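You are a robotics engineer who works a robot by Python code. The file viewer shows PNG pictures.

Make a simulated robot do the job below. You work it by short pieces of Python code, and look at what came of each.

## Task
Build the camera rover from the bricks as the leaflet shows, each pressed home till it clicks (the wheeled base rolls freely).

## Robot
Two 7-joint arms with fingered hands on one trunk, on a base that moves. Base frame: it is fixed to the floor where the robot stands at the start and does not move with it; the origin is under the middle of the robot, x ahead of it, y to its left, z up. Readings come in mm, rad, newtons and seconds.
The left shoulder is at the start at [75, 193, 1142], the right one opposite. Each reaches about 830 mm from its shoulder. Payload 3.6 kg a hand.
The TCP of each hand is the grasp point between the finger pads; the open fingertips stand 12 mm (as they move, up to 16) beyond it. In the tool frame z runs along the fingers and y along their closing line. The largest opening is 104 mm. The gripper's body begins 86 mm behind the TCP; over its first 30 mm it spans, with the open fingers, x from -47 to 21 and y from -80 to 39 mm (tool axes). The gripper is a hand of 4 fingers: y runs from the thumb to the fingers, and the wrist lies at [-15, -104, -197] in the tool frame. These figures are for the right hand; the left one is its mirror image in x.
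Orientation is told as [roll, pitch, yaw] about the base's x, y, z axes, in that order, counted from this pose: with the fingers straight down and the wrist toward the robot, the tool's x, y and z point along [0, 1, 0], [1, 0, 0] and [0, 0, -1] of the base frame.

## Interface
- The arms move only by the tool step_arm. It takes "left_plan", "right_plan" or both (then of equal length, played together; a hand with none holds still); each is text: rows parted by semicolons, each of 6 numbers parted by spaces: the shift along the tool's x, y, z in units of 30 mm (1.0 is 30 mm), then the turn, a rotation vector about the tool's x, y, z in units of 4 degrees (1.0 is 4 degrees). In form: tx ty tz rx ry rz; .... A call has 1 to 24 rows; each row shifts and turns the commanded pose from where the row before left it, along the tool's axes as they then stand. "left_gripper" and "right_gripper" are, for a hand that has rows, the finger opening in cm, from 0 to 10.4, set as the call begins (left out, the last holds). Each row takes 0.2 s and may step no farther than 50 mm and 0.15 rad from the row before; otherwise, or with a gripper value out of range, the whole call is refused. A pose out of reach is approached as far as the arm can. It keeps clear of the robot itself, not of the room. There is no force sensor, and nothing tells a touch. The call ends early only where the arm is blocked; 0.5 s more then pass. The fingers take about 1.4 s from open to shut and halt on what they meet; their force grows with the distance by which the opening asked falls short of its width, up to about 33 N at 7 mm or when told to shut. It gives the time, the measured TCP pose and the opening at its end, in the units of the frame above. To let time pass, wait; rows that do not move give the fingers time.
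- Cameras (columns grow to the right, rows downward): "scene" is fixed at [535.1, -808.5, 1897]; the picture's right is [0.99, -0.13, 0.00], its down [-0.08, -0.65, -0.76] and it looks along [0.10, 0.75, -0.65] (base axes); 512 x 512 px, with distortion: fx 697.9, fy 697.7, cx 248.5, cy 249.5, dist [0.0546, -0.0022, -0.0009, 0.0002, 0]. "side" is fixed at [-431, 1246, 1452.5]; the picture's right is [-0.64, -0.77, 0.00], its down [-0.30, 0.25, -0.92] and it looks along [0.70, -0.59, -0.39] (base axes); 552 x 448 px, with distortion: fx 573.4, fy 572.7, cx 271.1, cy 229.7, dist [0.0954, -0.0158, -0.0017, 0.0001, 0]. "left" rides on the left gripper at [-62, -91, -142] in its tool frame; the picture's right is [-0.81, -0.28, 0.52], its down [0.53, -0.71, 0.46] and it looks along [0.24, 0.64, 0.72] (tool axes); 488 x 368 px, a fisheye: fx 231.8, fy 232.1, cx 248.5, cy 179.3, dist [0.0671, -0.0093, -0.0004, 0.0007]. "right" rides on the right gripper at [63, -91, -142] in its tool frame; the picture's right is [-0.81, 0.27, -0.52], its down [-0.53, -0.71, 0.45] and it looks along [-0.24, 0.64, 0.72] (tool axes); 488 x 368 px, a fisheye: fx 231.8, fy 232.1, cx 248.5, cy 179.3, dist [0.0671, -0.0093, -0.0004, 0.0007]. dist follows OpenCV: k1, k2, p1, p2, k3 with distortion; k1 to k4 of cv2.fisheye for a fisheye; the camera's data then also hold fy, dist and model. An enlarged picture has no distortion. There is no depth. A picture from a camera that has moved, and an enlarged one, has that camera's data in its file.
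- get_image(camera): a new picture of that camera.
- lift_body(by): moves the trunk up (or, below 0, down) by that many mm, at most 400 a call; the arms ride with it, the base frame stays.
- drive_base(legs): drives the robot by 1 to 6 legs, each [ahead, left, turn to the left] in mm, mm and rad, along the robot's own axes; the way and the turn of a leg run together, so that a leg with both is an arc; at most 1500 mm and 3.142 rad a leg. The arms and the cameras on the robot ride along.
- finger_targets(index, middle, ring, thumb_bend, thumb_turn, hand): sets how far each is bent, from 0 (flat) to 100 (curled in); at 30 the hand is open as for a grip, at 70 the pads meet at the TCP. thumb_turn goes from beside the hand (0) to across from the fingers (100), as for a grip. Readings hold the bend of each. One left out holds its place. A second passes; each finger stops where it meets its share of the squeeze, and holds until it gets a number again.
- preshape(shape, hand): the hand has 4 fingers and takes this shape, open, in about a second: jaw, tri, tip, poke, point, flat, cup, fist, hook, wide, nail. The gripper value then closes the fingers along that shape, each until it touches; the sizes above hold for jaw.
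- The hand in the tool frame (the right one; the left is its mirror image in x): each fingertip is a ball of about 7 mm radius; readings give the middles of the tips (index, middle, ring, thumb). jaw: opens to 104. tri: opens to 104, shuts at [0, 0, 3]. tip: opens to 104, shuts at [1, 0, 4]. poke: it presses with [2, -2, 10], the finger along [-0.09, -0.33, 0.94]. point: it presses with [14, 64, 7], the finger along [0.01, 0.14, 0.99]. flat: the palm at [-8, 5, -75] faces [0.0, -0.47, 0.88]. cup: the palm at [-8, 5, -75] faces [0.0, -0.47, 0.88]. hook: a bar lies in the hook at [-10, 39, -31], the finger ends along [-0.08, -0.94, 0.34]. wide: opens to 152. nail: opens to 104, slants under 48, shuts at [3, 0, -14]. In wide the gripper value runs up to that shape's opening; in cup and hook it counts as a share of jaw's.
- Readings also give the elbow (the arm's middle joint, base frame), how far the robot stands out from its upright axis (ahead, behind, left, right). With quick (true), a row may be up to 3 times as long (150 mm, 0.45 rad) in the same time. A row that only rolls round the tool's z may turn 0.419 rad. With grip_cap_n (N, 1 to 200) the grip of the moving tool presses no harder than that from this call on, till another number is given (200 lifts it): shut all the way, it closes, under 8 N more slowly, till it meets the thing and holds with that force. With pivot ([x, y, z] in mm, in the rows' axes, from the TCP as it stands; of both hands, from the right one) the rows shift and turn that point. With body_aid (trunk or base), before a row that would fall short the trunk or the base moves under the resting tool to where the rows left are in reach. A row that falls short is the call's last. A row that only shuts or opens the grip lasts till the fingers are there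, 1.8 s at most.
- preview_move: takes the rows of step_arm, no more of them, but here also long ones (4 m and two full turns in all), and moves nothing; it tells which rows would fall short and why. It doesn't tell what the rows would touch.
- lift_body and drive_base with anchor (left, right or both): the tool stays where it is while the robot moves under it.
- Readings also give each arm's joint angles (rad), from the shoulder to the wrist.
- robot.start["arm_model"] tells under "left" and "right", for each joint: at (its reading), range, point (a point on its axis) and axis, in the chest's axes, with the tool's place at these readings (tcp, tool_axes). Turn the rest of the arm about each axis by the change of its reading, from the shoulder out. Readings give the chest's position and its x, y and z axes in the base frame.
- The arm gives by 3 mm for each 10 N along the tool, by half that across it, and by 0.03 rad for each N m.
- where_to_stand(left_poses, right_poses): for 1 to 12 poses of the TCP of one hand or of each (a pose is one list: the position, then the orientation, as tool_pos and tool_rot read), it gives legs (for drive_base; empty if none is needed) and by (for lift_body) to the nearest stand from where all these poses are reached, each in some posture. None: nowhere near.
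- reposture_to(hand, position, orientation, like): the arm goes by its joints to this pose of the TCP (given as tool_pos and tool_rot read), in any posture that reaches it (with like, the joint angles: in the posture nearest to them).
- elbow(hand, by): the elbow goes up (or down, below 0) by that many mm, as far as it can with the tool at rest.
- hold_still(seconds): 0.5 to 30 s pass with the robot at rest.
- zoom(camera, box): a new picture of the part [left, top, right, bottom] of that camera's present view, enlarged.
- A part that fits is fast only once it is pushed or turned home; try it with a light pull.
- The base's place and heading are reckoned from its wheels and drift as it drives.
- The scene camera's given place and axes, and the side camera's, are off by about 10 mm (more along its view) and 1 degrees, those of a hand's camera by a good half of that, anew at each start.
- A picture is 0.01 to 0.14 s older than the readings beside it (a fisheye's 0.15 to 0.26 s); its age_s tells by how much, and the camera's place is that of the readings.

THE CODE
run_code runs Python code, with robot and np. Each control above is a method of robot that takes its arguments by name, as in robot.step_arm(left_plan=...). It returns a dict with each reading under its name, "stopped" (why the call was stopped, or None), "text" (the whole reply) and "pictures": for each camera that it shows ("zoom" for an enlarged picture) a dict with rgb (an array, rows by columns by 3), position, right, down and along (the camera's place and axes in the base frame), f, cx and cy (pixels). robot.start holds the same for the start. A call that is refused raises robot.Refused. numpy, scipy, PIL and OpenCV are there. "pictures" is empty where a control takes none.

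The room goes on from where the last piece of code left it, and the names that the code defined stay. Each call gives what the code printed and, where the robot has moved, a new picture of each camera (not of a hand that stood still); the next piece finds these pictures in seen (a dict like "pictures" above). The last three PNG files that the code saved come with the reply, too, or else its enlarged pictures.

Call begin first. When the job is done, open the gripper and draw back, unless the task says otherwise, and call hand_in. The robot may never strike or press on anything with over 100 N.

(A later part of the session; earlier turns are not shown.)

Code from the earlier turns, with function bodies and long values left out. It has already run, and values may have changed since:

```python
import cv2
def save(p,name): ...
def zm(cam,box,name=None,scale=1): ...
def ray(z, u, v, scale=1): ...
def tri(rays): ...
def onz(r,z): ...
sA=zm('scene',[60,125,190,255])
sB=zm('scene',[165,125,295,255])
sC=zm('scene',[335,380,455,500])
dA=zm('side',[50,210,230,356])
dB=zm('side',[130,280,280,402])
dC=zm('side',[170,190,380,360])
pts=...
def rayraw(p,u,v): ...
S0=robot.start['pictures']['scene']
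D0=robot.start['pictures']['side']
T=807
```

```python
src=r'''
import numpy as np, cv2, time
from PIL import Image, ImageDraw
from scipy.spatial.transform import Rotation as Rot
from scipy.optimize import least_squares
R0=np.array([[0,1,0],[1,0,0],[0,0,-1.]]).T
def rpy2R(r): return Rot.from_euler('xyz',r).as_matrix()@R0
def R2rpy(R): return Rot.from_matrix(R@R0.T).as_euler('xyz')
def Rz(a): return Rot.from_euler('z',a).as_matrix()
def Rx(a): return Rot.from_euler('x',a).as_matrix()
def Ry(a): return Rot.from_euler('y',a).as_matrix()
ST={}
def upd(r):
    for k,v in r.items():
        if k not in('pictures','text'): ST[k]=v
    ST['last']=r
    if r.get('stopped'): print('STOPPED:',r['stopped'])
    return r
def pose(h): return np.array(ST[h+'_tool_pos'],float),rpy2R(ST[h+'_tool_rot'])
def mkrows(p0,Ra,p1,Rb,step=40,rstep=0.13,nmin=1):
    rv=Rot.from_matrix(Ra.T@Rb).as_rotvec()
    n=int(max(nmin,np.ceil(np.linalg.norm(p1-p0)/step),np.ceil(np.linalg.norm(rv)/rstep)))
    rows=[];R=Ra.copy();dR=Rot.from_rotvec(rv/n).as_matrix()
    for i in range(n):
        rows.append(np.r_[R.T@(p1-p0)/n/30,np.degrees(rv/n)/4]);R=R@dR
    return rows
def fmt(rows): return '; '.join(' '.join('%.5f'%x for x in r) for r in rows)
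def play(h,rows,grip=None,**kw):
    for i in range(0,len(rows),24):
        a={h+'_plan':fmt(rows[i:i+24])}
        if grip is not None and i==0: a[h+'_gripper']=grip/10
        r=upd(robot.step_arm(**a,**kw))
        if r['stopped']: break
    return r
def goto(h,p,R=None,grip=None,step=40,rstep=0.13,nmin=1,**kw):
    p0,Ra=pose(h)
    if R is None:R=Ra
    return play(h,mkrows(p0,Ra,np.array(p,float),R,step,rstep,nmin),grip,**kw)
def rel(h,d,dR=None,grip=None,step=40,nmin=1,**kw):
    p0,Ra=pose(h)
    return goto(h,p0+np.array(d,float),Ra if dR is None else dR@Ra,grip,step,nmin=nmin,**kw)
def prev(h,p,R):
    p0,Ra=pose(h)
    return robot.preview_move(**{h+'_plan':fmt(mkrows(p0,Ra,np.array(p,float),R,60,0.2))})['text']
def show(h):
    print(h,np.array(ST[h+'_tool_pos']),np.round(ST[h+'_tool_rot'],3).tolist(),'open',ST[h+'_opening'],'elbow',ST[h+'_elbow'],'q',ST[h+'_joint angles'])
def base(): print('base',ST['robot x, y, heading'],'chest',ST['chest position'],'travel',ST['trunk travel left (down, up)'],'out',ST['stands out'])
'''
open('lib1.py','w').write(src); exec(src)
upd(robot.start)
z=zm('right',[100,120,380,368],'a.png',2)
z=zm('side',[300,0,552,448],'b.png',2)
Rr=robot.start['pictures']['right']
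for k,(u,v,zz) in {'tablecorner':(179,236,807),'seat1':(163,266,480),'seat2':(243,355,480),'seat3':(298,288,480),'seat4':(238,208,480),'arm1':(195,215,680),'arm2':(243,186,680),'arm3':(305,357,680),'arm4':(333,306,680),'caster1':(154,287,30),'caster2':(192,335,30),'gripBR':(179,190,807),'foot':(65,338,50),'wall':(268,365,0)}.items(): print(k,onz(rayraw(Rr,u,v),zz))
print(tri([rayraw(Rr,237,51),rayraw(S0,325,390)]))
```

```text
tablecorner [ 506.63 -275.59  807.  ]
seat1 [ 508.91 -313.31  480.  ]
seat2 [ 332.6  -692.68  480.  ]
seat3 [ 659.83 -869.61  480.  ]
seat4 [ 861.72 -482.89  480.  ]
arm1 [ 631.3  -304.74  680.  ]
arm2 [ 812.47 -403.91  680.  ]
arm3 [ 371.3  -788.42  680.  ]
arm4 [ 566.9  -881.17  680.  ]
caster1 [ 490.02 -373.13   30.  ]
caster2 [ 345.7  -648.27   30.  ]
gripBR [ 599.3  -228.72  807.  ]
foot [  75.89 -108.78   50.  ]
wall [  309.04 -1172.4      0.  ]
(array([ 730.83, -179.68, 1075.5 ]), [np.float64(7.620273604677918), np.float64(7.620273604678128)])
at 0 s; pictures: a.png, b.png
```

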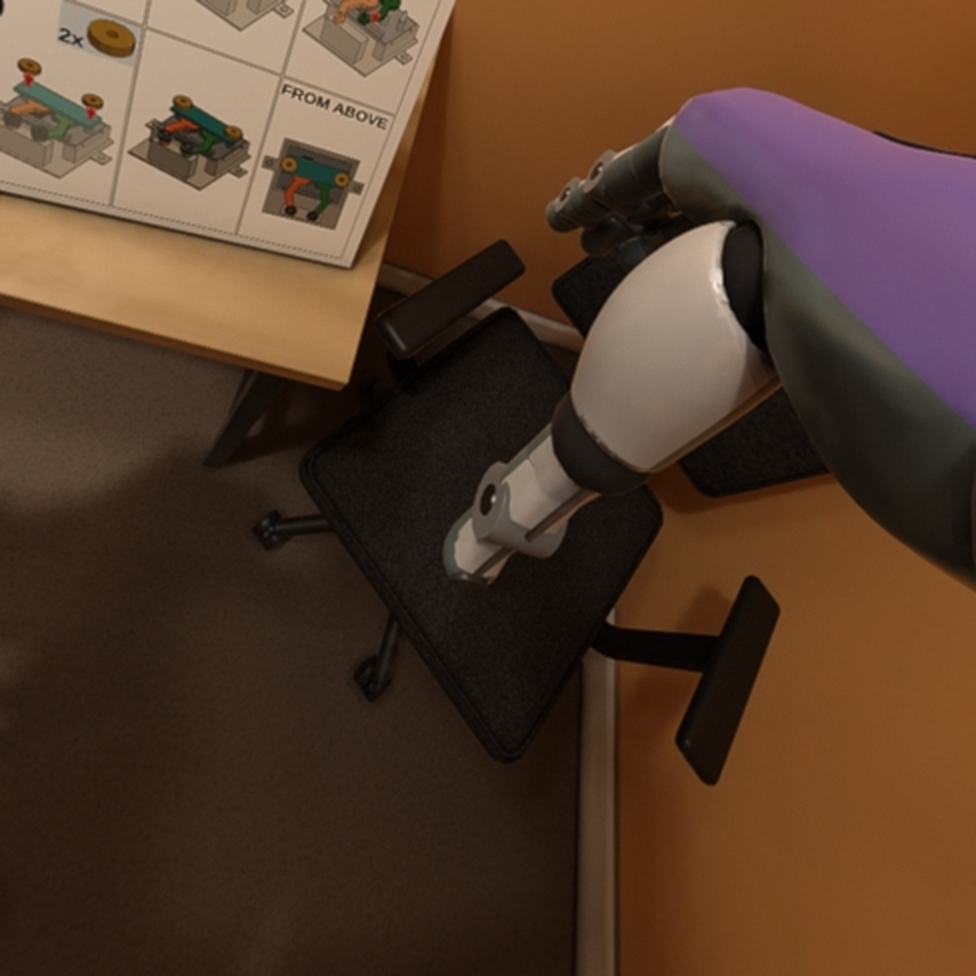

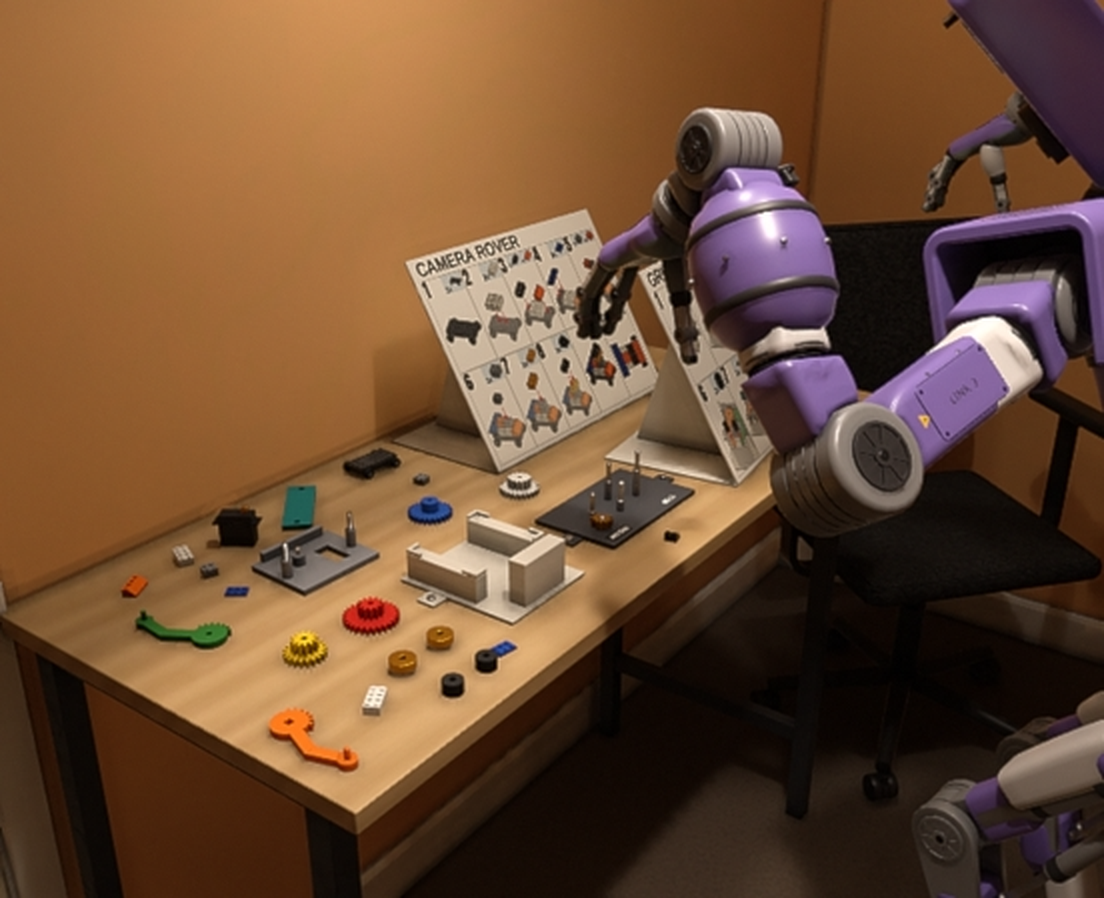

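```python
ims=[]
for sh in ['tip','nail','tri']:
    upd(robot.preshape(shape=sh,hand='left'))
    for g in [44,32,24,16,0]:
        r=play('left',[np.zeros(6)],grip=g)
        print(sh,g,ST['left_opening'],ST['left_fingertips'],ST['left_bend'])
        if g==16:
            a=zm('side',[280,105,372,180])['rgb']; b=zm('left',[170,110,290,200])['rgb']; c=zm('scene',[35,90,125,180])['rgb']
            ims.append(np.hstack([cv2.resize(x,(int(x.shape[1]*330/x.shape[0]),330)) for x in (a,b,c)]))
save(np.vstack(ims),'a.png')
show('left');print(ST['time_s'])
```

```text
tip 44 39.8 [[-0.6, 28.0, 3.9], [8.7, -3.9, -46.7], [24.8, -7.3, -55.2], [0.1, -29.1, 3.3]] [54.0, 93.0, 95.0, 55.0, 100.0]
tip 32 28.5 [[0.4, 23.4, 3.8], [8.7, -3.9, -46.7], [24.8, -7.3, -55.2], [-0.1, -22.6, 3.5]] [57.0, 93.0, 95.0, 59.0, 100.0]
tip 24 21.8 [[-1.3, 17.7, 4.5], [8.7, -3.9, -46.7], [24.8, -7.3, -55.2], [0.0, -19.6, 3.2]] [61.0, 93.0, 95.0, 61.0, 100.0]
tip 16 14.8 [[-0.3, 14.5, 4.3], [8.7, -3.9, -46.7], [25.7, -7.5, -56.5], [-0.2, -15.2, 2.1]] [65.0, 93.0, 95.0, 64.0, 100.0]
tip 0 0.0 [[-1.7, 3.9, 2.5], [8.8, -2.7, -49.7], [24.4, -7.4, -57.5], [2.6, -2.6, 1.8]] [71.0, 95.0, 97.0, 70.0, 100.0]
nail 44 41.8 [[-1.0, 27.6, -14.7], [9.2, -3.8, -48.5], [25.3, -6.8, -55.4], [-0.8, -28.0, -15.0]] [65.0, 93.0, 95.0, 41.0, 100.0]
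nail 32 31.2 [[-2.2, 23.0, -12.7], [9.0, -3.6, -47.8], [25.3, -7.3, -55.7], [-2.2, -23.8, -14.9]] [70.0, 93.0, 95.0, 50.0, 100.0]
nail 24 23.9 [[-2.0, 19.4, -14.2], [9.0, -3.6, -47.8], [25.3, -7.3, -55.7], [-2.3, -18.4, -15.3]] [72.0, 93.0, 95.0, 50.0, 100.0]
nail 16 16.1 [[-2.5, 15.4, -13.6], [9.0, -3.6, -47.8], [24.3, -7.3, -55.5], [-3.7, -16.3, -16.4]] [73.0, 93.0, 95.0, 50.0, 100.0]
nail 0 0.2 [[-5.1, 3.6, -12.8], [9.0, -3.6, -47.8], [24.3, -7.3, -55.5], [-2.9, -6.5, -14.0]] [76.0, 93.0, 95.0, 51.0, 100.0]
tri 44 43.0 [[-8.7, 28.9, 3.3], [8.1, 29.0, 3.5], [25.2, -6.4, -55.4], [-0.3, -28.5, 3.4]] [53.0, 53.0, 95.0, 53.0, 100.0]
tri 32 32.4 [[-8.6, 22.9, 3.4], [9.4, 22.6, 3.7], [25.2, -6.4, -55.4], [0.0, -23.2, 3.5]] [58.0, 58.0, 95.0, 58.0, 100.0]
tri 24 21.4 [[-8.3, 18.9, 4.9], [9.0, 18.7, 3.0], [25.2, -6.4, -55.4], [0.4, -17.0, 3.5]] [61.0, 62.0, 95.0, 63.0, 100.0]
tri 16 14.5 [[-9.0, 13.5, 3.9], [9.5, 13.8, 3.1], [25.2, -6.4, -55.4], [-0.9, -12.8, 2.0]] [65.0, 65.0, 95.0, 65.0, 100.0]
tri 0 0.0 [[-7.6, 1.9, 3.1], [8.0, 3.2, 2.2], [24.9, -7.5, -57.2], [-0.8, -2.8, 1.9]] [71.0, 71.0, 96.0, 70.0, 100.0]
left [ 338.3  451.1 1101.6] [0.0, -0.001, 0.001] open 0.0 elbow [62.2, 496.3, 1066.4] q [0.23, 1.239, 1.201, 2.089, 1.515, -1.868, 0.215]
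20.5
at 21 s; pictures: scene, left, side, a.png
```

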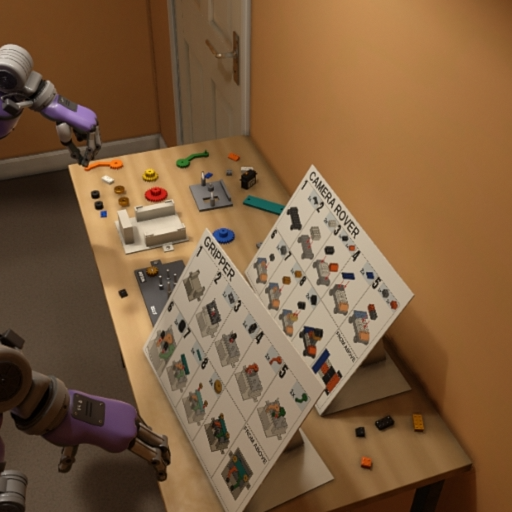

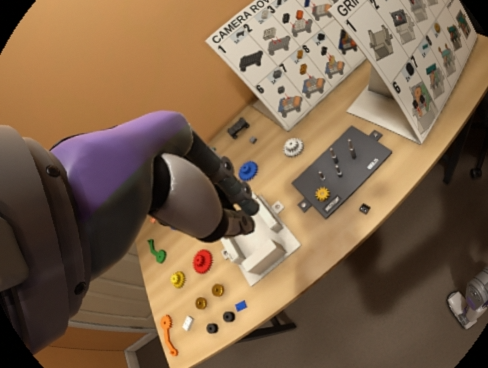

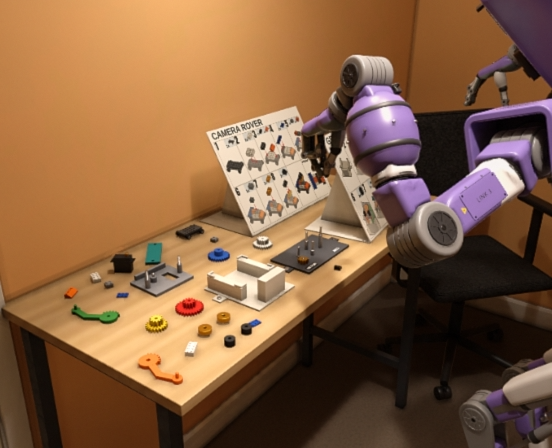

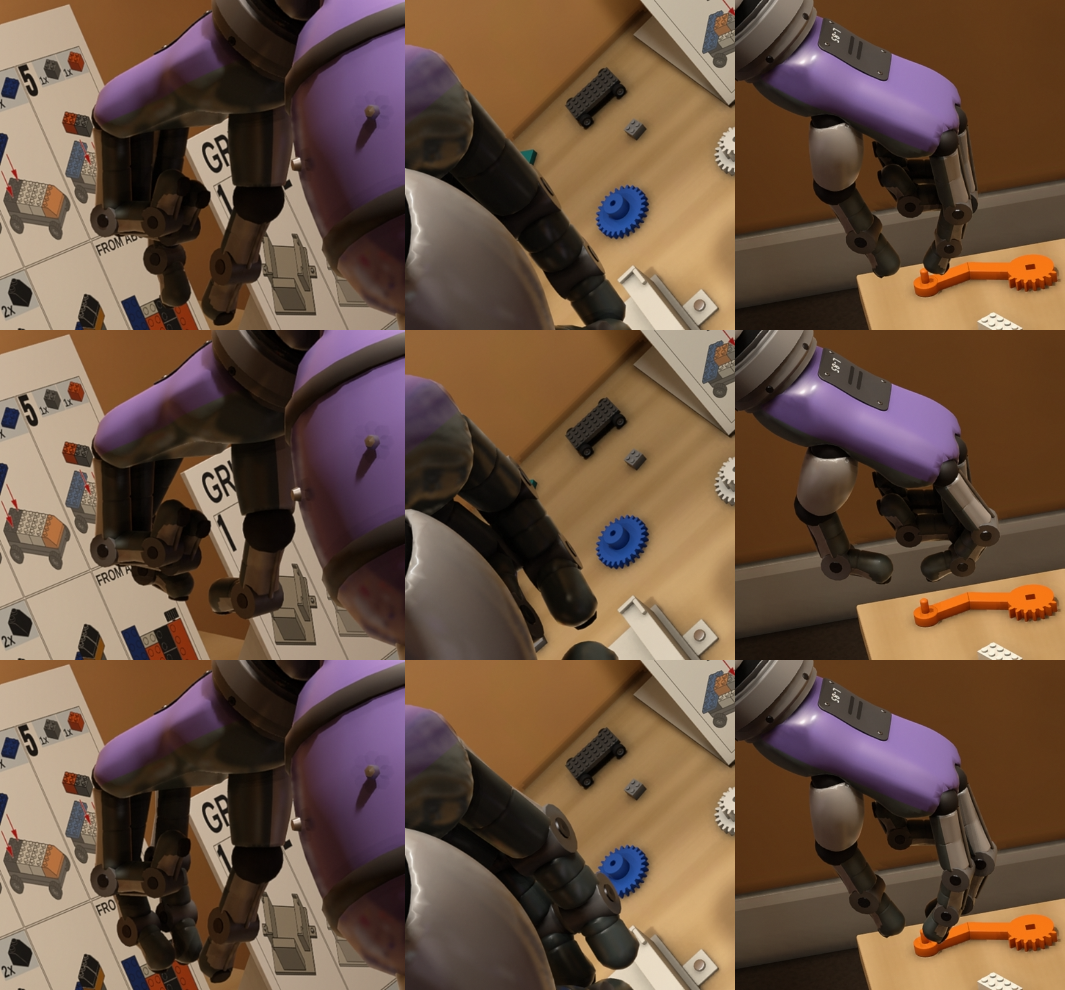

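```python
src=r'''
TH=0.21; TO=np.array([252.,865.,0])
def tw(u,v,z): return TO+Rz(TH)@np.array([u,v,z],float)
def wt(p): return Rz(TH).T@(np.array(p,float)-TO)
def tR(yaw=0,pitch=0,roll=0): return Rz(TH)@rpy2R(np.radians([roll,pitch,yaw]))
def drive_to(u,v,hd=0):
    x,y,h=ST['robot x, y, heading']; t=tw(u,v,0)
    dh=TH+np.radians(hd)-h
    d=Rz(h).T@(t-np.array([x,y,0]))
    legs=[]
    if np.hypot(d[0],d[1])>2: legs.append([float(d[0]),float(d[1]),0.])
    if abs(dh)>0.005: legs.append([0.,0.,float(dh)])
    r=upd(robot.drive_base(legs=legs)); base(); return r
def st(h):
    p,R=pose(h); print(h,'tab',wt(p),'ypr',np.degrees(R2rpy(Rz(-TH)@R))[::-1],'open',ST[h+'_opening'],'elb',wt(ST[h+'_elbow']),'q',ST[h+'_joint angles'])
'''
open('lib2.py','w').write(src); exec(src)
upd(robot.preshape(shape='tip',hand='left')); upd(robot.preshape(shape='tip',hand='right'))
goto('right',[340,-300,1110],grip=40)
goto('left',[340,330,1100],grip=40)
drive_to(-300,-350,0)
st('left');st('right')
print(ST['last']['text'])
```

```text
base [27.2, 459.3, 0.204] chest [83.6, 472.2, 1151.5] travel [-375.0, 161.0] out [389.0, 266.0, 573.0, 574.0]
left tab [  35.2   -19.06 1098.9 ] ypr [-0.11  0.06 -0.06] open 40.7 elb [-221.38  159.66 1108.3 ] q [0.25, 1.393, 1.101, 2.412, 1.628, -1.765, 0.695]
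right tab [  34.14 -648.16 1107.7 ] ypr [-0.11  0.06  0.06] open 38.9 elb [-236.13 -854.55 1161.5 ] q [2.047, 1.655, -0.754, 2.452, -1.44, 1.609, -2.318]
time_s: 30.5
left_tool_pos: [290.4, 853.7, 1098.9]
left_tool_rot: [-0.001, 0.001, 0.208]
left_opening: 40.7
left_shape: tip
left_bend: [54.0, 93.0, 95.0, 55.0, 100.0]
left_fingertips: [[0.4, 27.1, 3.2], [9.7, -3.6, -46.6], [24.7, -6.7, -55.2], [0.2, -27.8, 3.3]]
left_joint angles: [0.25, 1.393, 1.101, 2.412, 1.628, -1.765, 0.695]
left_elbow: [2.2, 975.0, 1108.3]
right_tool_pos: [420.5, 238.2, 1107.7]
right_tool_rot: [0.001, 0.001, 0.208]
right_opening: 38.9
right_shape: tip
right_bend: [54.0, 93.0, 95.0, 55.0, 100.0]
right_fingertips: [[0.2, 26.8, 3.6], [-9.0, -3.9, -47.9], [-24.6, -7.2, -55.8], [0.0, -28.1, 3.2]]
right_joint angles: [2.047, 1.655, -0.754, 2.452, -1.44, 1.609, -2.318]
right_elbow: [199.2, -20.0, 1161.5]
trunk travel left (down, up): [-375.0, 161.0]
robot x, y, heading: [27.2, 459.3, 0.204]
stands out: [389.0, 266.0, 573.0, 574.0]
chest position: [83.6, 472.2, 1151.5]
chest axes: [[0.8465, 0.1793, -0.5013], [-0.2072, 0.9783, 0.0001], [0.4904, 0.1038, 0.8653]]
at 30 s; pictures: scene, right, left, side
```

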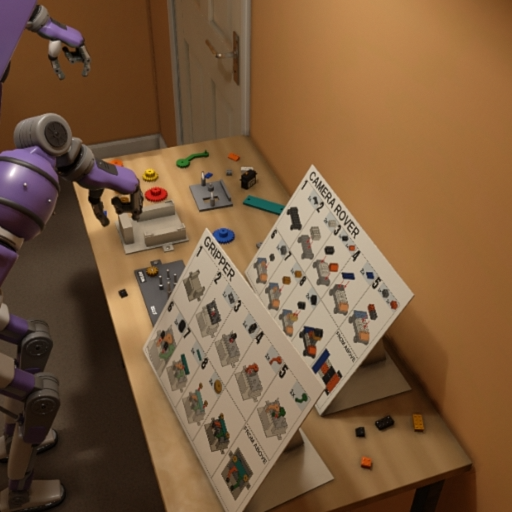

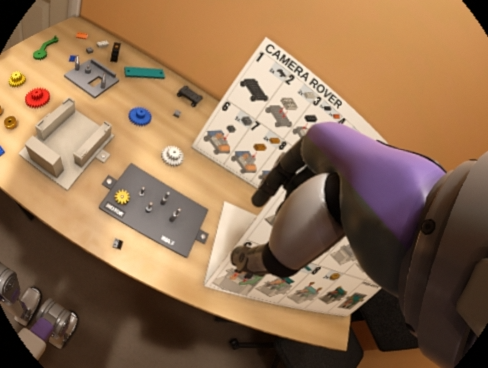

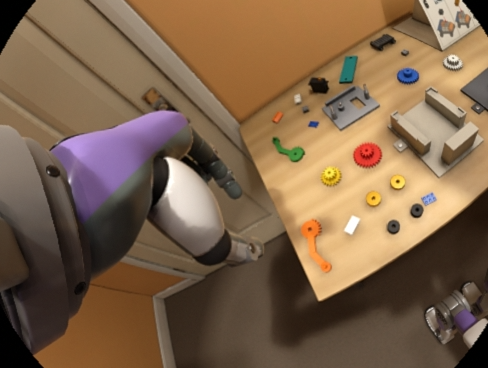

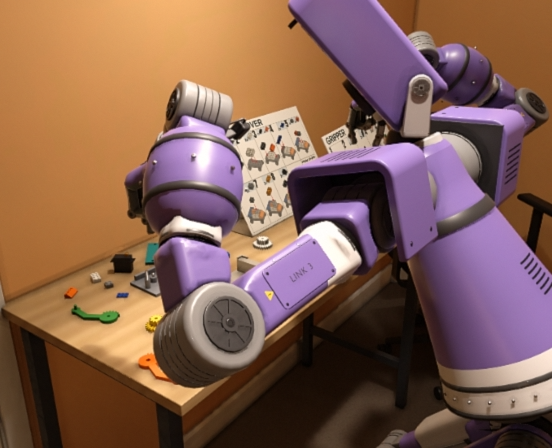

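```python
goto('right',tw(0,-560,1110))
print(prev('left',tw(200,-200,1020),tR(-20)))
drive_to(-220,-350,0)
goto('left',tw(220,-200,1020),tR(-20))
st('left');st('right')
z=zm('left',[200,20,420,240],'a.png',2)
print({k:v for k,v in z.items() if k!='rgb'},z['rgb'].shape)
print({k:v for k,v in ST['last']['pictures']['left'].items() if k!='rgb'})
```

```text
every row is in reach
left fingertips at the last pose, as now bent (base frame): [[516.0, 708.0, 1017.0], [486.0, 721.0, 1068.0], [485.0, 737.0, 1076.0], [461.0, 716.0, 1018.0]]
base [113.0, 481.8, 0.212] chest [168.0, 491.4, 1152.3] travel [-375.0, 161.0] out [388.0, 266.0, 573.0, 570.0]
left tab [ 220.7 -199.8 1020.3] ypr [-20.    -0.06   0.06] open 40.7 elb [ -12.54   98.99 1270.1 ] q [-0.173, 2.129, 0.883, 2.37, 1.375, -0.946, 1.047]
right tab [ 114.38 -616.59 1110.  ] ypr [0.23 0.29 0.11] open 38.9 elb [-113.24 -850.78 1165.5 ] q [2.066, 1.55, -0.7, 2.513, -1.414, 1.7, -2.173]
{'position': array([ 410.5,  667.9, 1162.4]), 'right': array([-0.39, -0.76, -0.52]), 'down': array([-0.63,  0.63, -0.45]), 'along': array([ 0.67,  0.15, -0.72]), 'f': 379.6, 'cx': 92.3, 'cy': 367.4, 'age_s': 0.213} (488, 488, 3)
Traceback (most recent call last):
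  File "code11", line 9, in <module>
    print({k:v for k,v in ST['last']['pictures']['left'].items() if k!='rgb'})
                          ~~~~~~~~~~~~~~~~~~~~~~^^^^^^^^
KeyError: 'left'
at 34 s; pictures: scene, right, left, side, a.png
```

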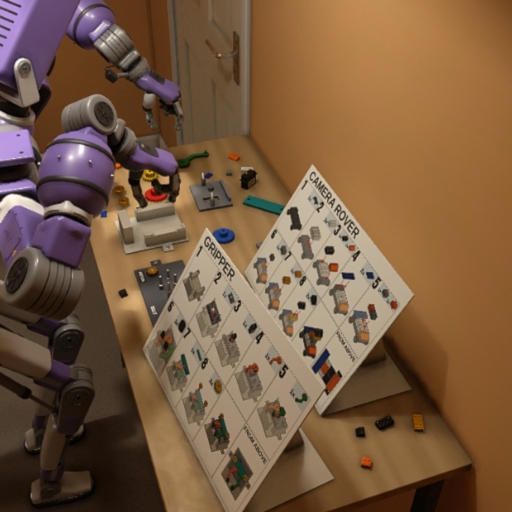

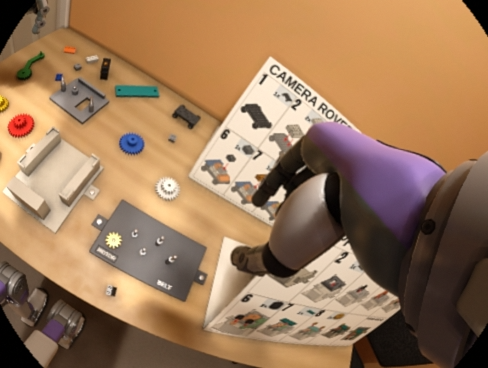

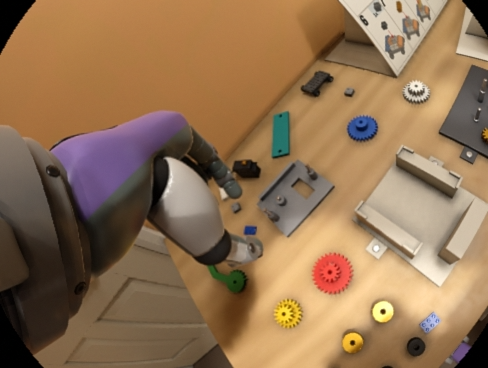

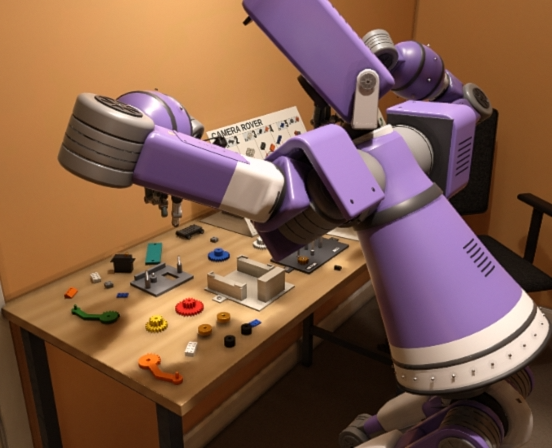

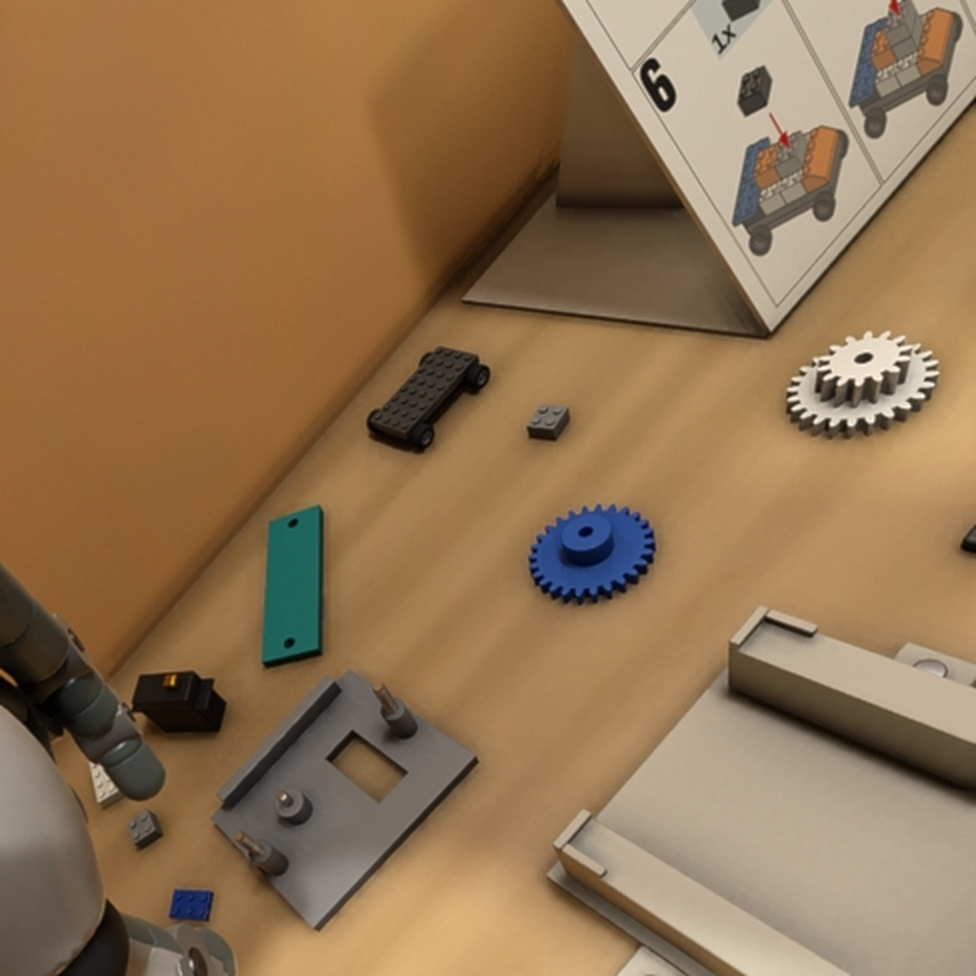

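```python
CAL={'left':[],'right':[]}
def calshot(h):
    boxes=[[225,40,355,170],[345,40,475,170],[225,160,355,290],[345,160,475,290]]
    if h=='right': boxes=[[488-b[2],b[1],488-b[0],b[3]] for b in boxes]
    zs=[zm(h,b) for b in boxes]
    CAL[h].append({'pose':pose(h),'z':zs})
t0=time.time()
calshot('left')
for (u,v,z,y,p,r) in [(260,-150,980,0,0,0),(300,-150,960,20,0,0),(300,-200,960,-40,0,0),(300,-220,960,-65,0,0),(280,-200,950,-40,-25,0),(260,-150,950,-10,-25,0),(260,-150,960,-20,-10,-20),(220,-100,980,-20,0,15),(180,-150,960,-30,-10,0)]:
    P,R=tw(u,v,z),tR(y,p,r)
    t=prev('left',P,R)
    if not t.startswith('every'): print('skip',(u,v,z,y,p,r),t[:200]); continue
    goto('left',P,R); st('left'); calshot('left')
print(time.time()-t0)
save(np.vstack([np.hstack([cv2.resize(z['rgb'],(200,200)) for z in c['z']]) for c in CAL['left'][:4]]),'a.png')
```

```text
left tab [ 258.66 -150.73  979.6 ] ypr [-0.17  0.23 -0.34] open 40.7 elb [   1.88   96.12 1256.3 ] q [-0.269, 2.14, 0.791, 2.293, 1.15, -1.026, 1.377]
left tab [ 301.56 -149.04  960.6 ] ypr [20.05 -0.23  0.17] open 40.7 elb [  52.95   52.72 1266.8 ] q [-0.389, 2.344, 0.833, 2.136, 1.134, -1.178, 1.751]
left tab [ 299.8  -199.99  958.5 ] ypr [-40.05  -0.06   0.  ] open 40.7 elb [  37.66   76.43 1248.9 ] q [-0.428, 2.241, 0.836, 1.998, 1.604, -0.6, 0.356]
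left tab [ 299.98 -219.76  960.2 ] ypr [-64.92   0.11   0.23] open 40.7 elb [  58.98   73.32 1219.2 ] q [-0.613, 2.258, 1.051, 1.826, 2.054, -0.73, -0.438]
left tab [ 279.25 -199.49  951.1 ] ypr [-40.05 -25.15  -0.46] open 40.7 elb [ -30.61  138.93 1159.1 ] q [-0.768, 1.861, 1.047, 2.248, 0.737, -0.333, 0.833]
left tab [ 259.55 -148.98  949.4 ] ypr [ -9.63 -24.87   0.29] open 40.7 elb [ -48.01  143.66 1146.4 ] q [-0.894, 1.801, 1.136, 2.508, 0.251, -0.988, 1.477]
left tab [ 260.48 -151.32  960.3 ] ypr [-20.   -10.03 -20.  ] open 40.7 elb [ -61.77  148.64 1157.9 ] q [-0.67, 1.754, 1.072, 2.175, 1.466, -0.546, 0.562]
left tab [ 220.59 -101.    980.5 ] ypr [-20.17  -0.29  15.3 ] open 40.7 elb [ -50.9   139.68 1189.3 ] q [-0.469, 1.82, 1.072, 2.45, 1.063, -1.204, 0.785]
skip (180, -150, 960, -30, -10, 0) left hand would fall short: row 2 (row 2: joint 4 at its end (1 is at the shoulder); short by 32.0 mm and 0.175 rad; the last pose is in reach with the trunk moved by 50.0 mm; with body_aid the robot 
59.5186812877655
at 46 s; pictures: scene, left, side, a.png
```

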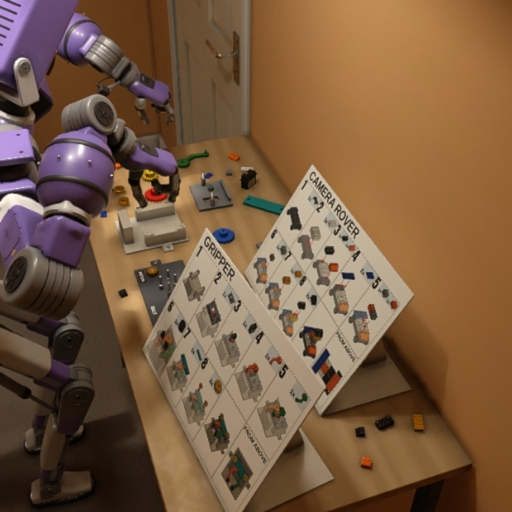

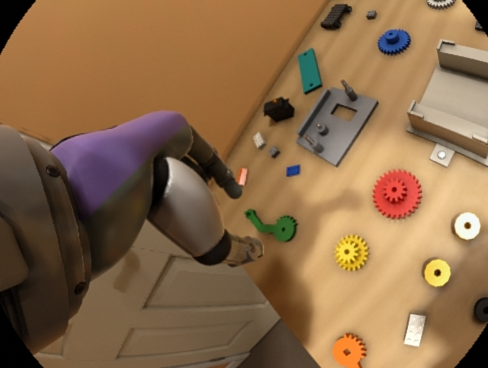

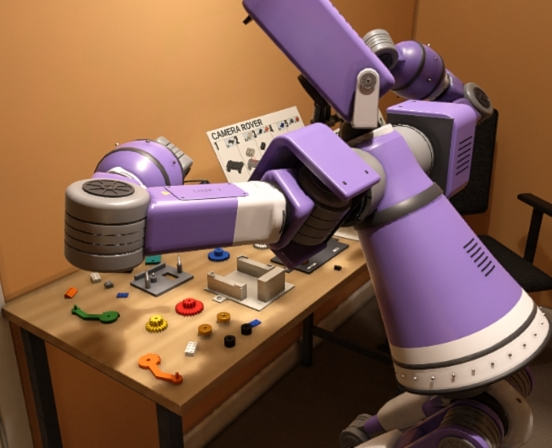

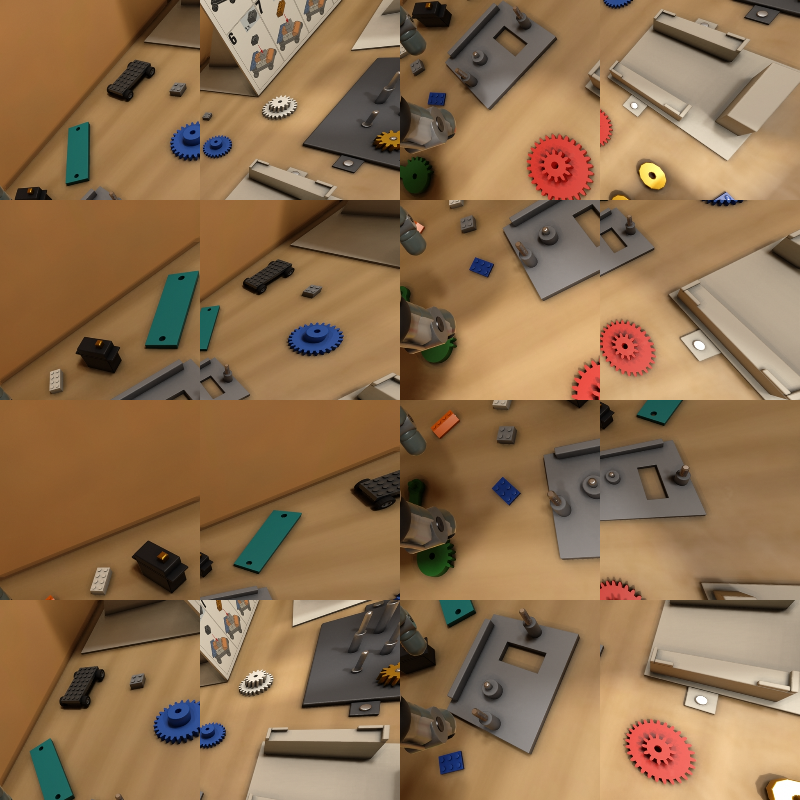

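```python
goto('left',tw(200,30,1050),tR(0)); st('left')
goto('right',tw(180,-500,1090),tR(20)); st('right')
for (u,v,z,y,p,r) in [(220,-480,1020,20,0,0),(260,-480,980,0,0,0),(300,-450,980,-15,0,0),(300,-400,960,40,0,0),(300,-380,960,65,0,0),(280,-380,950,40,-25,0),(270,-400,960,10,-20,0),(260,-420,960,20,-10,20),(240,-400,980,20,0,-15)]:
    P,R=tw(u,v,z),tR(y,p,r)
    t=prev('right',P,R)
    if not t.startswith('every'): print('skip',(u,v,z,y,p,r),t[:200]); continue
    goto('right',P,R); st('right'); calshot('right')
    e=wt(ST['right_elbow'])
    if e[0]>60 and e[2]<1180: print('elbow near');break
save(np.vstack([np.hstack([cv2.resize(z['rgb'],(100,100)) for z in c['z']]) for c in CAL['right'][:2]]),'a.png')
```

```text
left tab [ 200.75   31.85 1049.8 ] ypr [-0.23  0.46 -0.  ] open 40.7 elb [-140.62  160.54 1128.8 ] q [-0.227, 1.454, 1.187, 2.176, 1.442, -1.412, 0.497]
right tab [ 177.07 -500.92 1088.9 ] ypr [20.17  0.23 -0.06] open 38.9 elb [  35.43 -798.94 1147.1 ] q [2.002, 1.042, -0.827, 2.419, -1.648, 1.696, -2.183]
right tab [ 221.66 -480.26 1020.5 ] ypr [19.71 -0.17  0.17] open 39.4 elb [  47.06 -788.53 1111.4 ] q [1.838, 0.993, -0.984, 2.377, -1.941, 1.559, -2.201]
right tab [ 259.36 -479.4   982.  ] ypr [-0.   -0.23 -0.17] open 39.4 elb [  79.96 -759.86 1089.9 ] q [1.796, 0.859, -1.107, 2.292, -2.206, 1.71, -1.895]
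elbow near
at 50 s; pictures: scene, right, left, side, a.png
```

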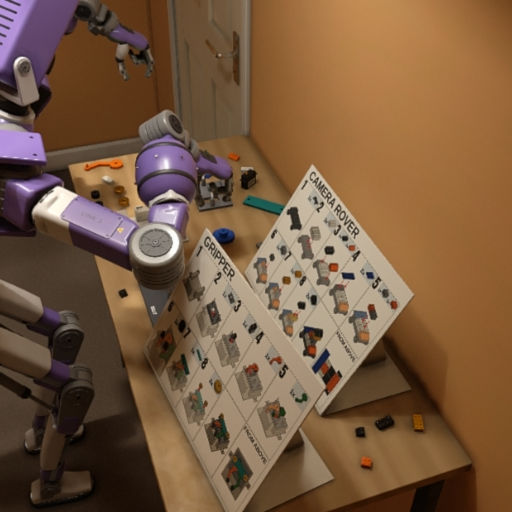

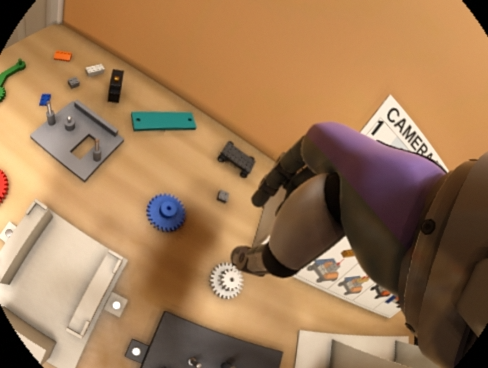

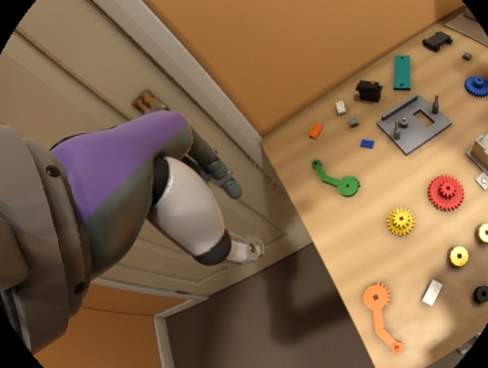

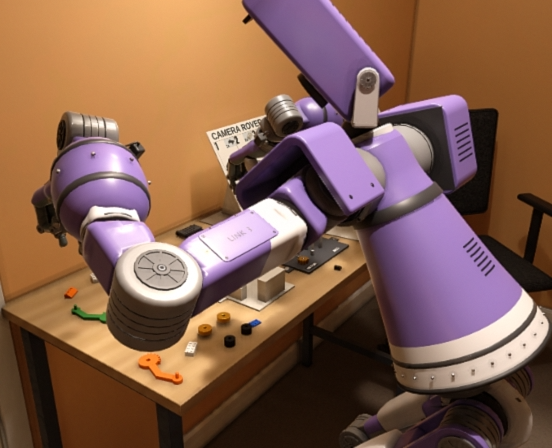

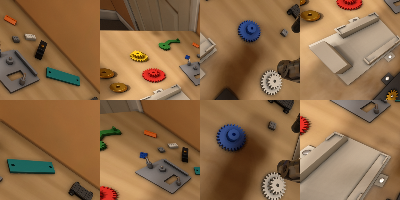

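```python
src=r'''
AM=robot.start['arm_model']
def fk(h,q,chest=None):
    m=AM[h]; R=np.eye(3); t=np.zeros(3); pts=[]; axs=[]
    for i in range(7):
        p=R@np.array(m['point'][i])+t; a=R@np.array(m['axis'][i]); a/=np.linalg.norm(a)
        pts.append(p);axs.append(a)
        dR=Rot.from_rotvec(a*(q[i]-m['at'][i])).as_matrix()
        R=dR@R; t=dR@(t-p)+p
    P=R@np.array(m['tcp'])+t; Rt=R@np.array(m['tool_axes']).T
    if chest is None: chest=(np.array(ST['chest position']),np.array(ST['chest axes']).T)
    c,C=chest
    return c+C@P,C@Rt,np.array([c+C@p for p in pts]),np.array([C@a for a in axs])
def ik(h,P,R,q0,chest=None,wq=0.0):
    rg=np.array(AM[h]['range']); q0=np.clip(q0,rg[:,0]+.021,rg[:,1]-.021)
    def f(q):
        p,r,_,_=fk(h,q,chest)
        return np.r_[p-P,200*Rot.from_matrix(r@R.T).as_rotvec(),(wq+0.05)*(q-q0)]
    s=least_squares(f,q0,bounds=(rg[:,0]+.02,rg[:,1]-.02),max_nfev=60)
    return s.x,np.linalg.norm(s.fun[:6])
def margin(h,q):
    rg=np.array(AM[h]['range']); return np.minimum(q-rg[:,0],rg[:,1]-q)
'''
open('lib3.py','w').write(src); exec(src)
for h in ('left','right'):
    p,R,pts,_=fk(h,ST[h+'_joint angles']); print(p-pose(h)[0],np.abs(R-pose(h)[1]).max(),pts[3]-ST[h+'_elbow']); print(np.array([pose(h)[1].T@(x-p) for x in pts[4:]]))
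r=upd(robot.elbow(hand='right',by=120)); st('right')
rng=np.random.default_rng(0); rg=np.array(AM['right']['range'])
out=[]
for i in range(30):
    q,e=ik('right',tw(330,-345,830),tR(30),rng.uniform(rg[:,0],rg[:,1]))
    if e<1: out.append((q,wt(fk('right',q)[2][3]),margin('right',q).min()))
for o in sorted(out,key=lambda o:-o[2]): print(o[0],o[1].round(),round(o[2],2))
```

```text
[-0.74  0.15 -0.87] 0.0012082413041942944 [-2.21  3.63  3.42]
[[ 106.91 -259.24 -120.75]
 [  14.95 -104.27 -197.41]
 [  14.92  -71.2  -153.43]]
[-0.78  1.73 -0.94] 0.0010217389443333462 [-3.45  1.83  1.9 ]
[[-198.86 -137.28 -138.45]
 [ -15.03 -104.33 -197.37]
 [ -15.03  -71.22 -153.41]]
right tab [ 259.03 -479.02  982.5 ] ypr [ 0.11 -0.34 -0.06] open 39.4 elb [  65.42 -761.87 1210.7 ] q [2.482, 0.899, -1.845, 2.293, -2.028, 1.335, -1.667]
[ 1.81  0.54 -1.56  1.78  0.81 -1.03  0.89] [ 132. -674. 1059.] 0.73
[ 1.48  0.47 -1.14  1.78  0.68 -1.25  0.64] [ 104. -658.  981.] 0.73
[ 1.42  0.44 -1.06  1.78  0.65 -1.29  0.58] [  98. -651.  967.] 0.72
[ 1.33  0.39 -0.93  1.78  0.59 -1.35  0.49] [  87. -637.  945.] 0.65
[ 1.23  0.31 -0.79  1.78  0.51 -1.42  0.38] [  72. -615.  920.] 0.58
[ 1.21  0.28 -0.75  1.78  0.49 -1.44  0.34] [  68. -608.  914.] 0.57
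[ 1.79  0.54 -1.54  1.78 -2.34  1.05 -2.27] [ 131. -674. 1055.] 0.53
[ 1.7   0.53 -1.42  1.78 -2.37  1.11 -2.34] [ 124. -672. 1032.] 0.5
[ 2.26  0.42 -2.15  1.78 -2.25  0.69 -1.86] [ 154. -643. 1172.] 0.41
[ 1.51  0.48 -1.17  1.78 -2.45  1.24 -2.49] [ 107. -660.  987.] 0.41
[ 1.37  0.42 -0.99  1.78 -2.52  1.32 -2.61] [  92. -644.  955.] 0.34
[ 2.45  0.26 -2.42  1.78  0.84 -0.5   1.57] [ 155. -602. 1224.] 0.14
at 52 s; pictures: scene, side
```

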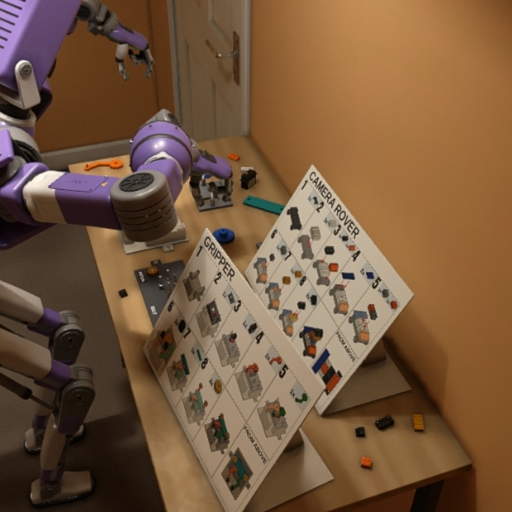

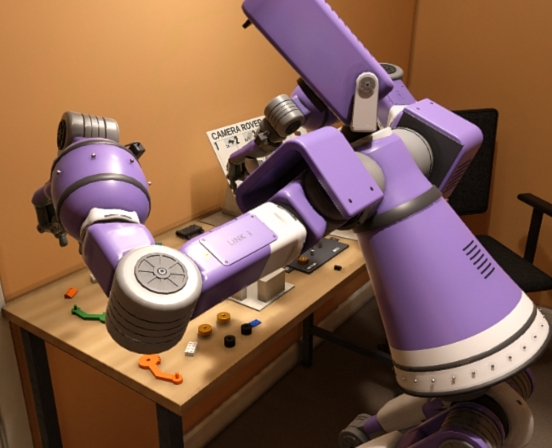

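```python
drive_to(-240,-240,0)
CAL['right_old']=CAL['right']; CAL['right']=[]
for (u,v,z,y,p,r) in [(240,-400,1000,20,0,0),(260,-420,980,0,0,0),(300,-380,970,-15,0,0),(300,-340,960,40,0,0),(300,-300,960,65,0,0),(280,-320,950,40,-25,0),(270,-350,960,10,-20,0),(260,-370,960,20,-10,20),(240,-350,980,20,0,-15)]:
    P,R=tw(u,v,z),tR(y,p,r)
    t=prev('right',P,R)
    if not t.startswith('every'): print('skip',(u,v,z,y,p,r),t[:200]); continue
    goto('right',P,R); st('right'); calshot('right')
    e=wt(ST['right_elbow'])
    if e[0]>80 and e[2]<1170 and e[1]<-660: print('elbow near');break
save(np.zeros((8,8,3),np.uint8),'a.png')
```

```text
base [62.6, 579.2, 0.215] chest [122.8, 592.2, 1148.8] travel [-372.0, 164.0] out [526.0, 267.0, 571.0, 487.0]
right tab [ 240.46 -398.28 1000.6 ] ypr [20.17  0.06 -0.11] open 39.4 elb [  -3.79 -694.67 1199.3 ] q [2.492, 1.082, -1.81, 2.22, -1.848, 1.105, -2.255]
right tab [ 261.59 -419.55  979.1 ] ypr [-0.17  0.17  0.11] open 39.4 elb [   9.71 -683.13 1197.8 ] q [2.478, 1.026, -1.866, 2.201, -2.012, 1.246, -1.864]
right tab [ 298.36 -382.8   969.9 ] ypr [-15.13  -0.11   0.11] open 39.4 elb [  68.69 -629.96 1205.1 ] q [2.417, 0.766, -1.852, 2.032, -2.047, 1.4, -1.543]
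right tab [ 299.43 -337.94  960.7 ] ypr [39.94  0.11 -0.34] open 39.4 elb [  59.38 -649.65 1185.3 ] q [2.344, 0.85, -1.817, 1.908, -1.709, 0.866, -2.693]
skip (300, -300, 960, 65, 0, 0) right hand would fall short: row 2, 3 (row 2: joint 7 at its end (1 is at the shoulder); short by 7.0 mm and 0.087 rad; another posture of the arm reaches the last pose; with body_aid the robot looks 
right tab [ 280.34 -320.07  950.9 ] ypr [ 40.34 -24.69   0.17] open 39.4 elb [   8.41 -692.57 1127.6 ] q [2.079, 1.075, -1.731, 2.201, -2.487, 0.539, -2.201]
right tab [ 269.92 -351.18  958.7 ] ypr [  9.57 -20.17   0.11] open 39.4 elb [  34.31 -673.24 1121.5 ] q [2.037, 0.97, -1.62, 2.377, -2.653, 1.274, -1.71]
right tab [ 257.94 -370.    958.9 ] ypr [ 20.23 -10.08  20.17] open 39.4 elb [ -28.55 -715.36 1132.1 ] q [2.08, 1.204, -1.616, 2.168, -1.929, 0.675, -2.279]
right tab [ 241.01 -349.62  981.1 ] ypr [ 19.77  -0.23 -15.01] open 39.4 elb [  69.84 -633.17 1187.  ] q [2.323, 0.789, -1.676, 2.257, -2.108, 1.445, -2.047]
at 64 s; pictures: scene, right, left, side, a.png
```

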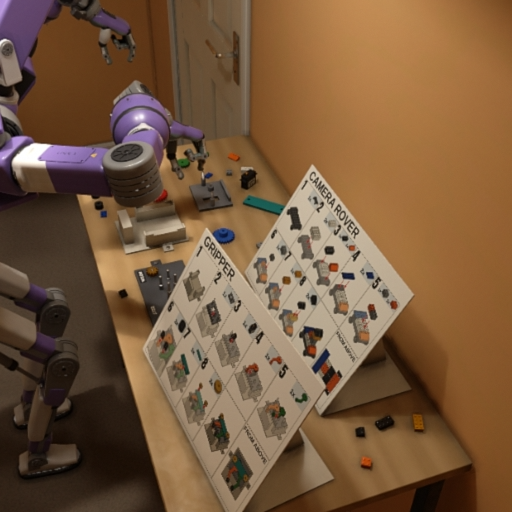

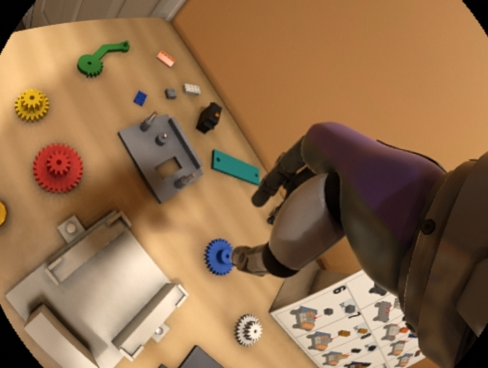

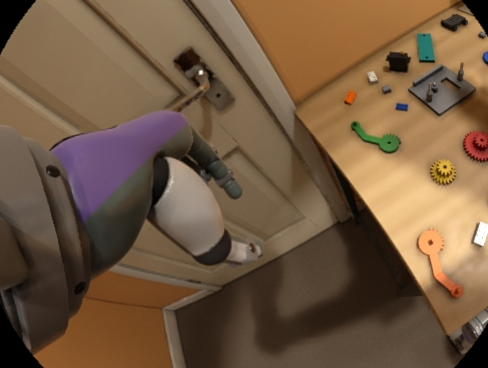

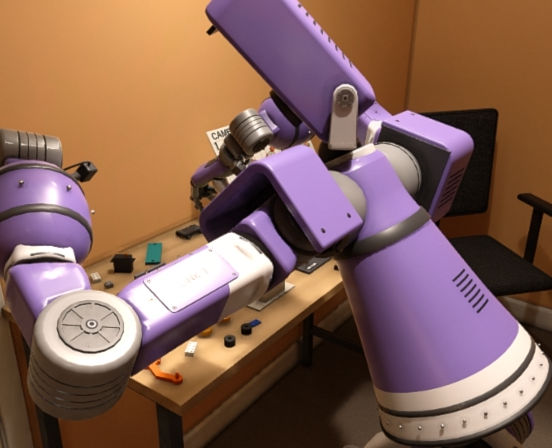

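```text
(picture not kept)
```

```python
def Cmat(z):
    M=np.array([z['right'],z['down'],z['along']],float).T
    U,_,V=np.linalg.svd(M); return U@V
def ortho(z,res=0.35,zz=818):
    us=np.arange(0,560,res); vs=np.arange(-760,40,res)
    U,V=np.meshgrid(us,vs); P=(np.stack([U,V,np.full_like(U,zz)],-1)@Rz(TH).T+TO-z['position'])@Cmat(z)
    with np.errstate(all='ignore'):
        mx=np.where(P[...,2]>1,P[...,0]/P[...,2]*z['f']+z['cx'],-99).astype(np.float32); my=(P[...,1]/P[...,2]*z['f']+z['cy']).astype(np.float32)
    im=cv2.remap(z['rgb'],mx,my,cv2.INTER_CUBIC); m=((mx>6)&(my>6)&(mx<z['rgb'].shape[1]-7)&(my<z['rgb'].shape[0]-7)).astype(np.uint8)
    return im,m,mx,my
sift=cv2.SIFT_create(contrastThreshold=0.02)
def feats(c):
    D=[];X=[];O=[]
    for z in c['z']:
        im,m,mx,my=ortho(z)
        ys,xs=np.nonzero(m)
        if len(ys)<100: continue
        sl=(slice(ys.min(),ys.max()+1),slice(xs.min(),xs.max()+1)); im,m,mx,my=im[sl],m[sl],mx[sl],my[sl]
        kp,de=sift.detectAndCompute(cv2.cvtColor(im,cv2.COLOR_RGB2GRAY),cv2.erode(m,np.ones((15,15))))
        if de is None: continue
        pt=np.array([k.pt for k in kp],np.float32)-0.25; ok=np.array([k.size<25 for k in kp])
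        u=cv2.remap(mx,pt[:,:1].copy(),pt[:,1:].copy(),cv2.INTER_LINEAR)[:,0]; v=cv2.remap(my,pt[:,:1].copy(),pt[:,1:].copy(),cv2.INTER_LINEAR)[:,0]
        d=np.stack([(u-z['cx'])/z['f'],(v-z['cy'])/z['f'],np.ones_like(u)],1); d/=np.linalg.norm(d,axis=1)[:,None]
        D.append(de[ok]);X.append(d[ok]);O.append(((pt+[xs.min(),ys.min()])*0.35)[ok])
    return np.vstack(D),np.vstack(X),np.vstack(O)
t0=time.time(); HE={}; MM={}
for h in ('left','right'):
    F=[feats(c) for c in CAL[h]]; M=[]
    for i in range(len(F)):
        for j in range(i):
            mm=cv2.BFMatcher().knnMatch(F[i][0],F[j][0],k=2)
            g=[(a.queryIdx,a.trainIdx) for a,b in mm if a.distance<0.72*b.distance and np.linalg.norm(F[i][2][a.queryIdx]-F[j][2][a.trainIdx])<25]
            if len(g)>5: g=np.array(g); M.append((i,j,F[i][1][g[:,0]],F[j][1][g[:,1]]))
    MM[h]=M
    def res(x,free=False):
        out=[];cams=[]
        for k,c in enumerate(CAL[h]):
            C=Cmat(c['z'][0]); e=x[6+6*k:12+6*k] if free else np.zeros(6)
            cams.append((c['z'][0]['position']+C@x[:3]+e[:3],Rot.from_rotvec(e[3:]/1000).as_matrix()@C@Rot.from_rotvec(x[3:6]/1000).as_matrix()))
        for i,j,a,b in M:
            n=np.cross(a@cams[i][1].T,b@cams[j][1].T); out.append(n@(cams[i][0]-cams[j][0])/np.linalg.norm(n,axis=1))
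        o=np.concatenate(out)
        if free: o=np.r_[o,(x[6:].reshape(-1,6)/[.3,.3,.3,1,1,1]).ravel()*0.3]
        return o
    s=least_squares(res,np.zeros(6),loss='soft_l1',f_scale=1.); s=least_squares(res,s.x,loss='cauchy',f_scale=.3)
    print(h,len(s.fun),'before',np.median(abs(res(np.zeros(6)))),'after',np.median(abs(s.fun)),s.x)
    s2=least_squares(lambda x:res(x,True),np.r_[s.x,np.zeros(6*len(F))],loss='cauchy',f_scale=.3)
    print('free',np.median(abs(s2.fun)),s2.x[:6]); print(s2.x[6:].reshape(-1,6))
    HE[h]=s2.x[:6]
print(time.time()-t0)
```

```text
left 4061 before 3.1913777302821185 after 1.9913955304294393 [ -3.68   1.46 -16.71  -2.42  15.07   3.25]
free 0.00020724293080129596 [ 18.76  -9.71  74.68 -78.65  71.67 -54.84]
[[  13.02   46.3   -59.81    0.      0.     -0.  ]
 [ -37.3     4.42  -18.26   -0.      0.      0.  ]
 [-104.09   -0.04    0.12    0.     -0.      0.  ]
 [ -48.66   11.14    1.89   -0.     -0.     -0.  ]
 [ -42.16   -0.03   -0.13    0.      0.     -0.  ]
 [  -0.01    0.02   35.11    0.     -0.      0.  ]
 [   3.89    0.02   35.48    0.     -0.      0.  ]
 [  -4.83  -40.67   -9.08    0.      0.      0.  ]
 [  36.86  -29.02   -0.03   -0.      0.     -0.  ]]
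right 3258 before 3.0400611622017566 after 2.129779092952148 [  0.86  -1.75 -12.63  -4.35   4.24  21.97]
free 0.00024573709424424164 [ -14.78   24.55  114.31 1680.85 -475.3   -18.39]
[[ 12.55  57.29 -38.73  -0.     0.    -0.  ]
 [-17.7   57.58 -18.19  -0.     0.    -0.  ]
 [-53.63   0.14  -9.02   0.    -0.    -0.  ]
 [-31.44   2.41   0.04   0.     0.    -0.  ]
 [ -1.15   0.06  30.34  -0.    -0.    -0.  ]
 [  4.58  -0.26  16.96  -0.     0.     0.  ]
 [  0.05  42.13  -0.02   0.     0.     0.  ]
 [ 27.22  -0.07 -11.73   0.     0.     0.  ]]
118.19517278671265
at 64 s; pictures: none, as the robot has not moved
```

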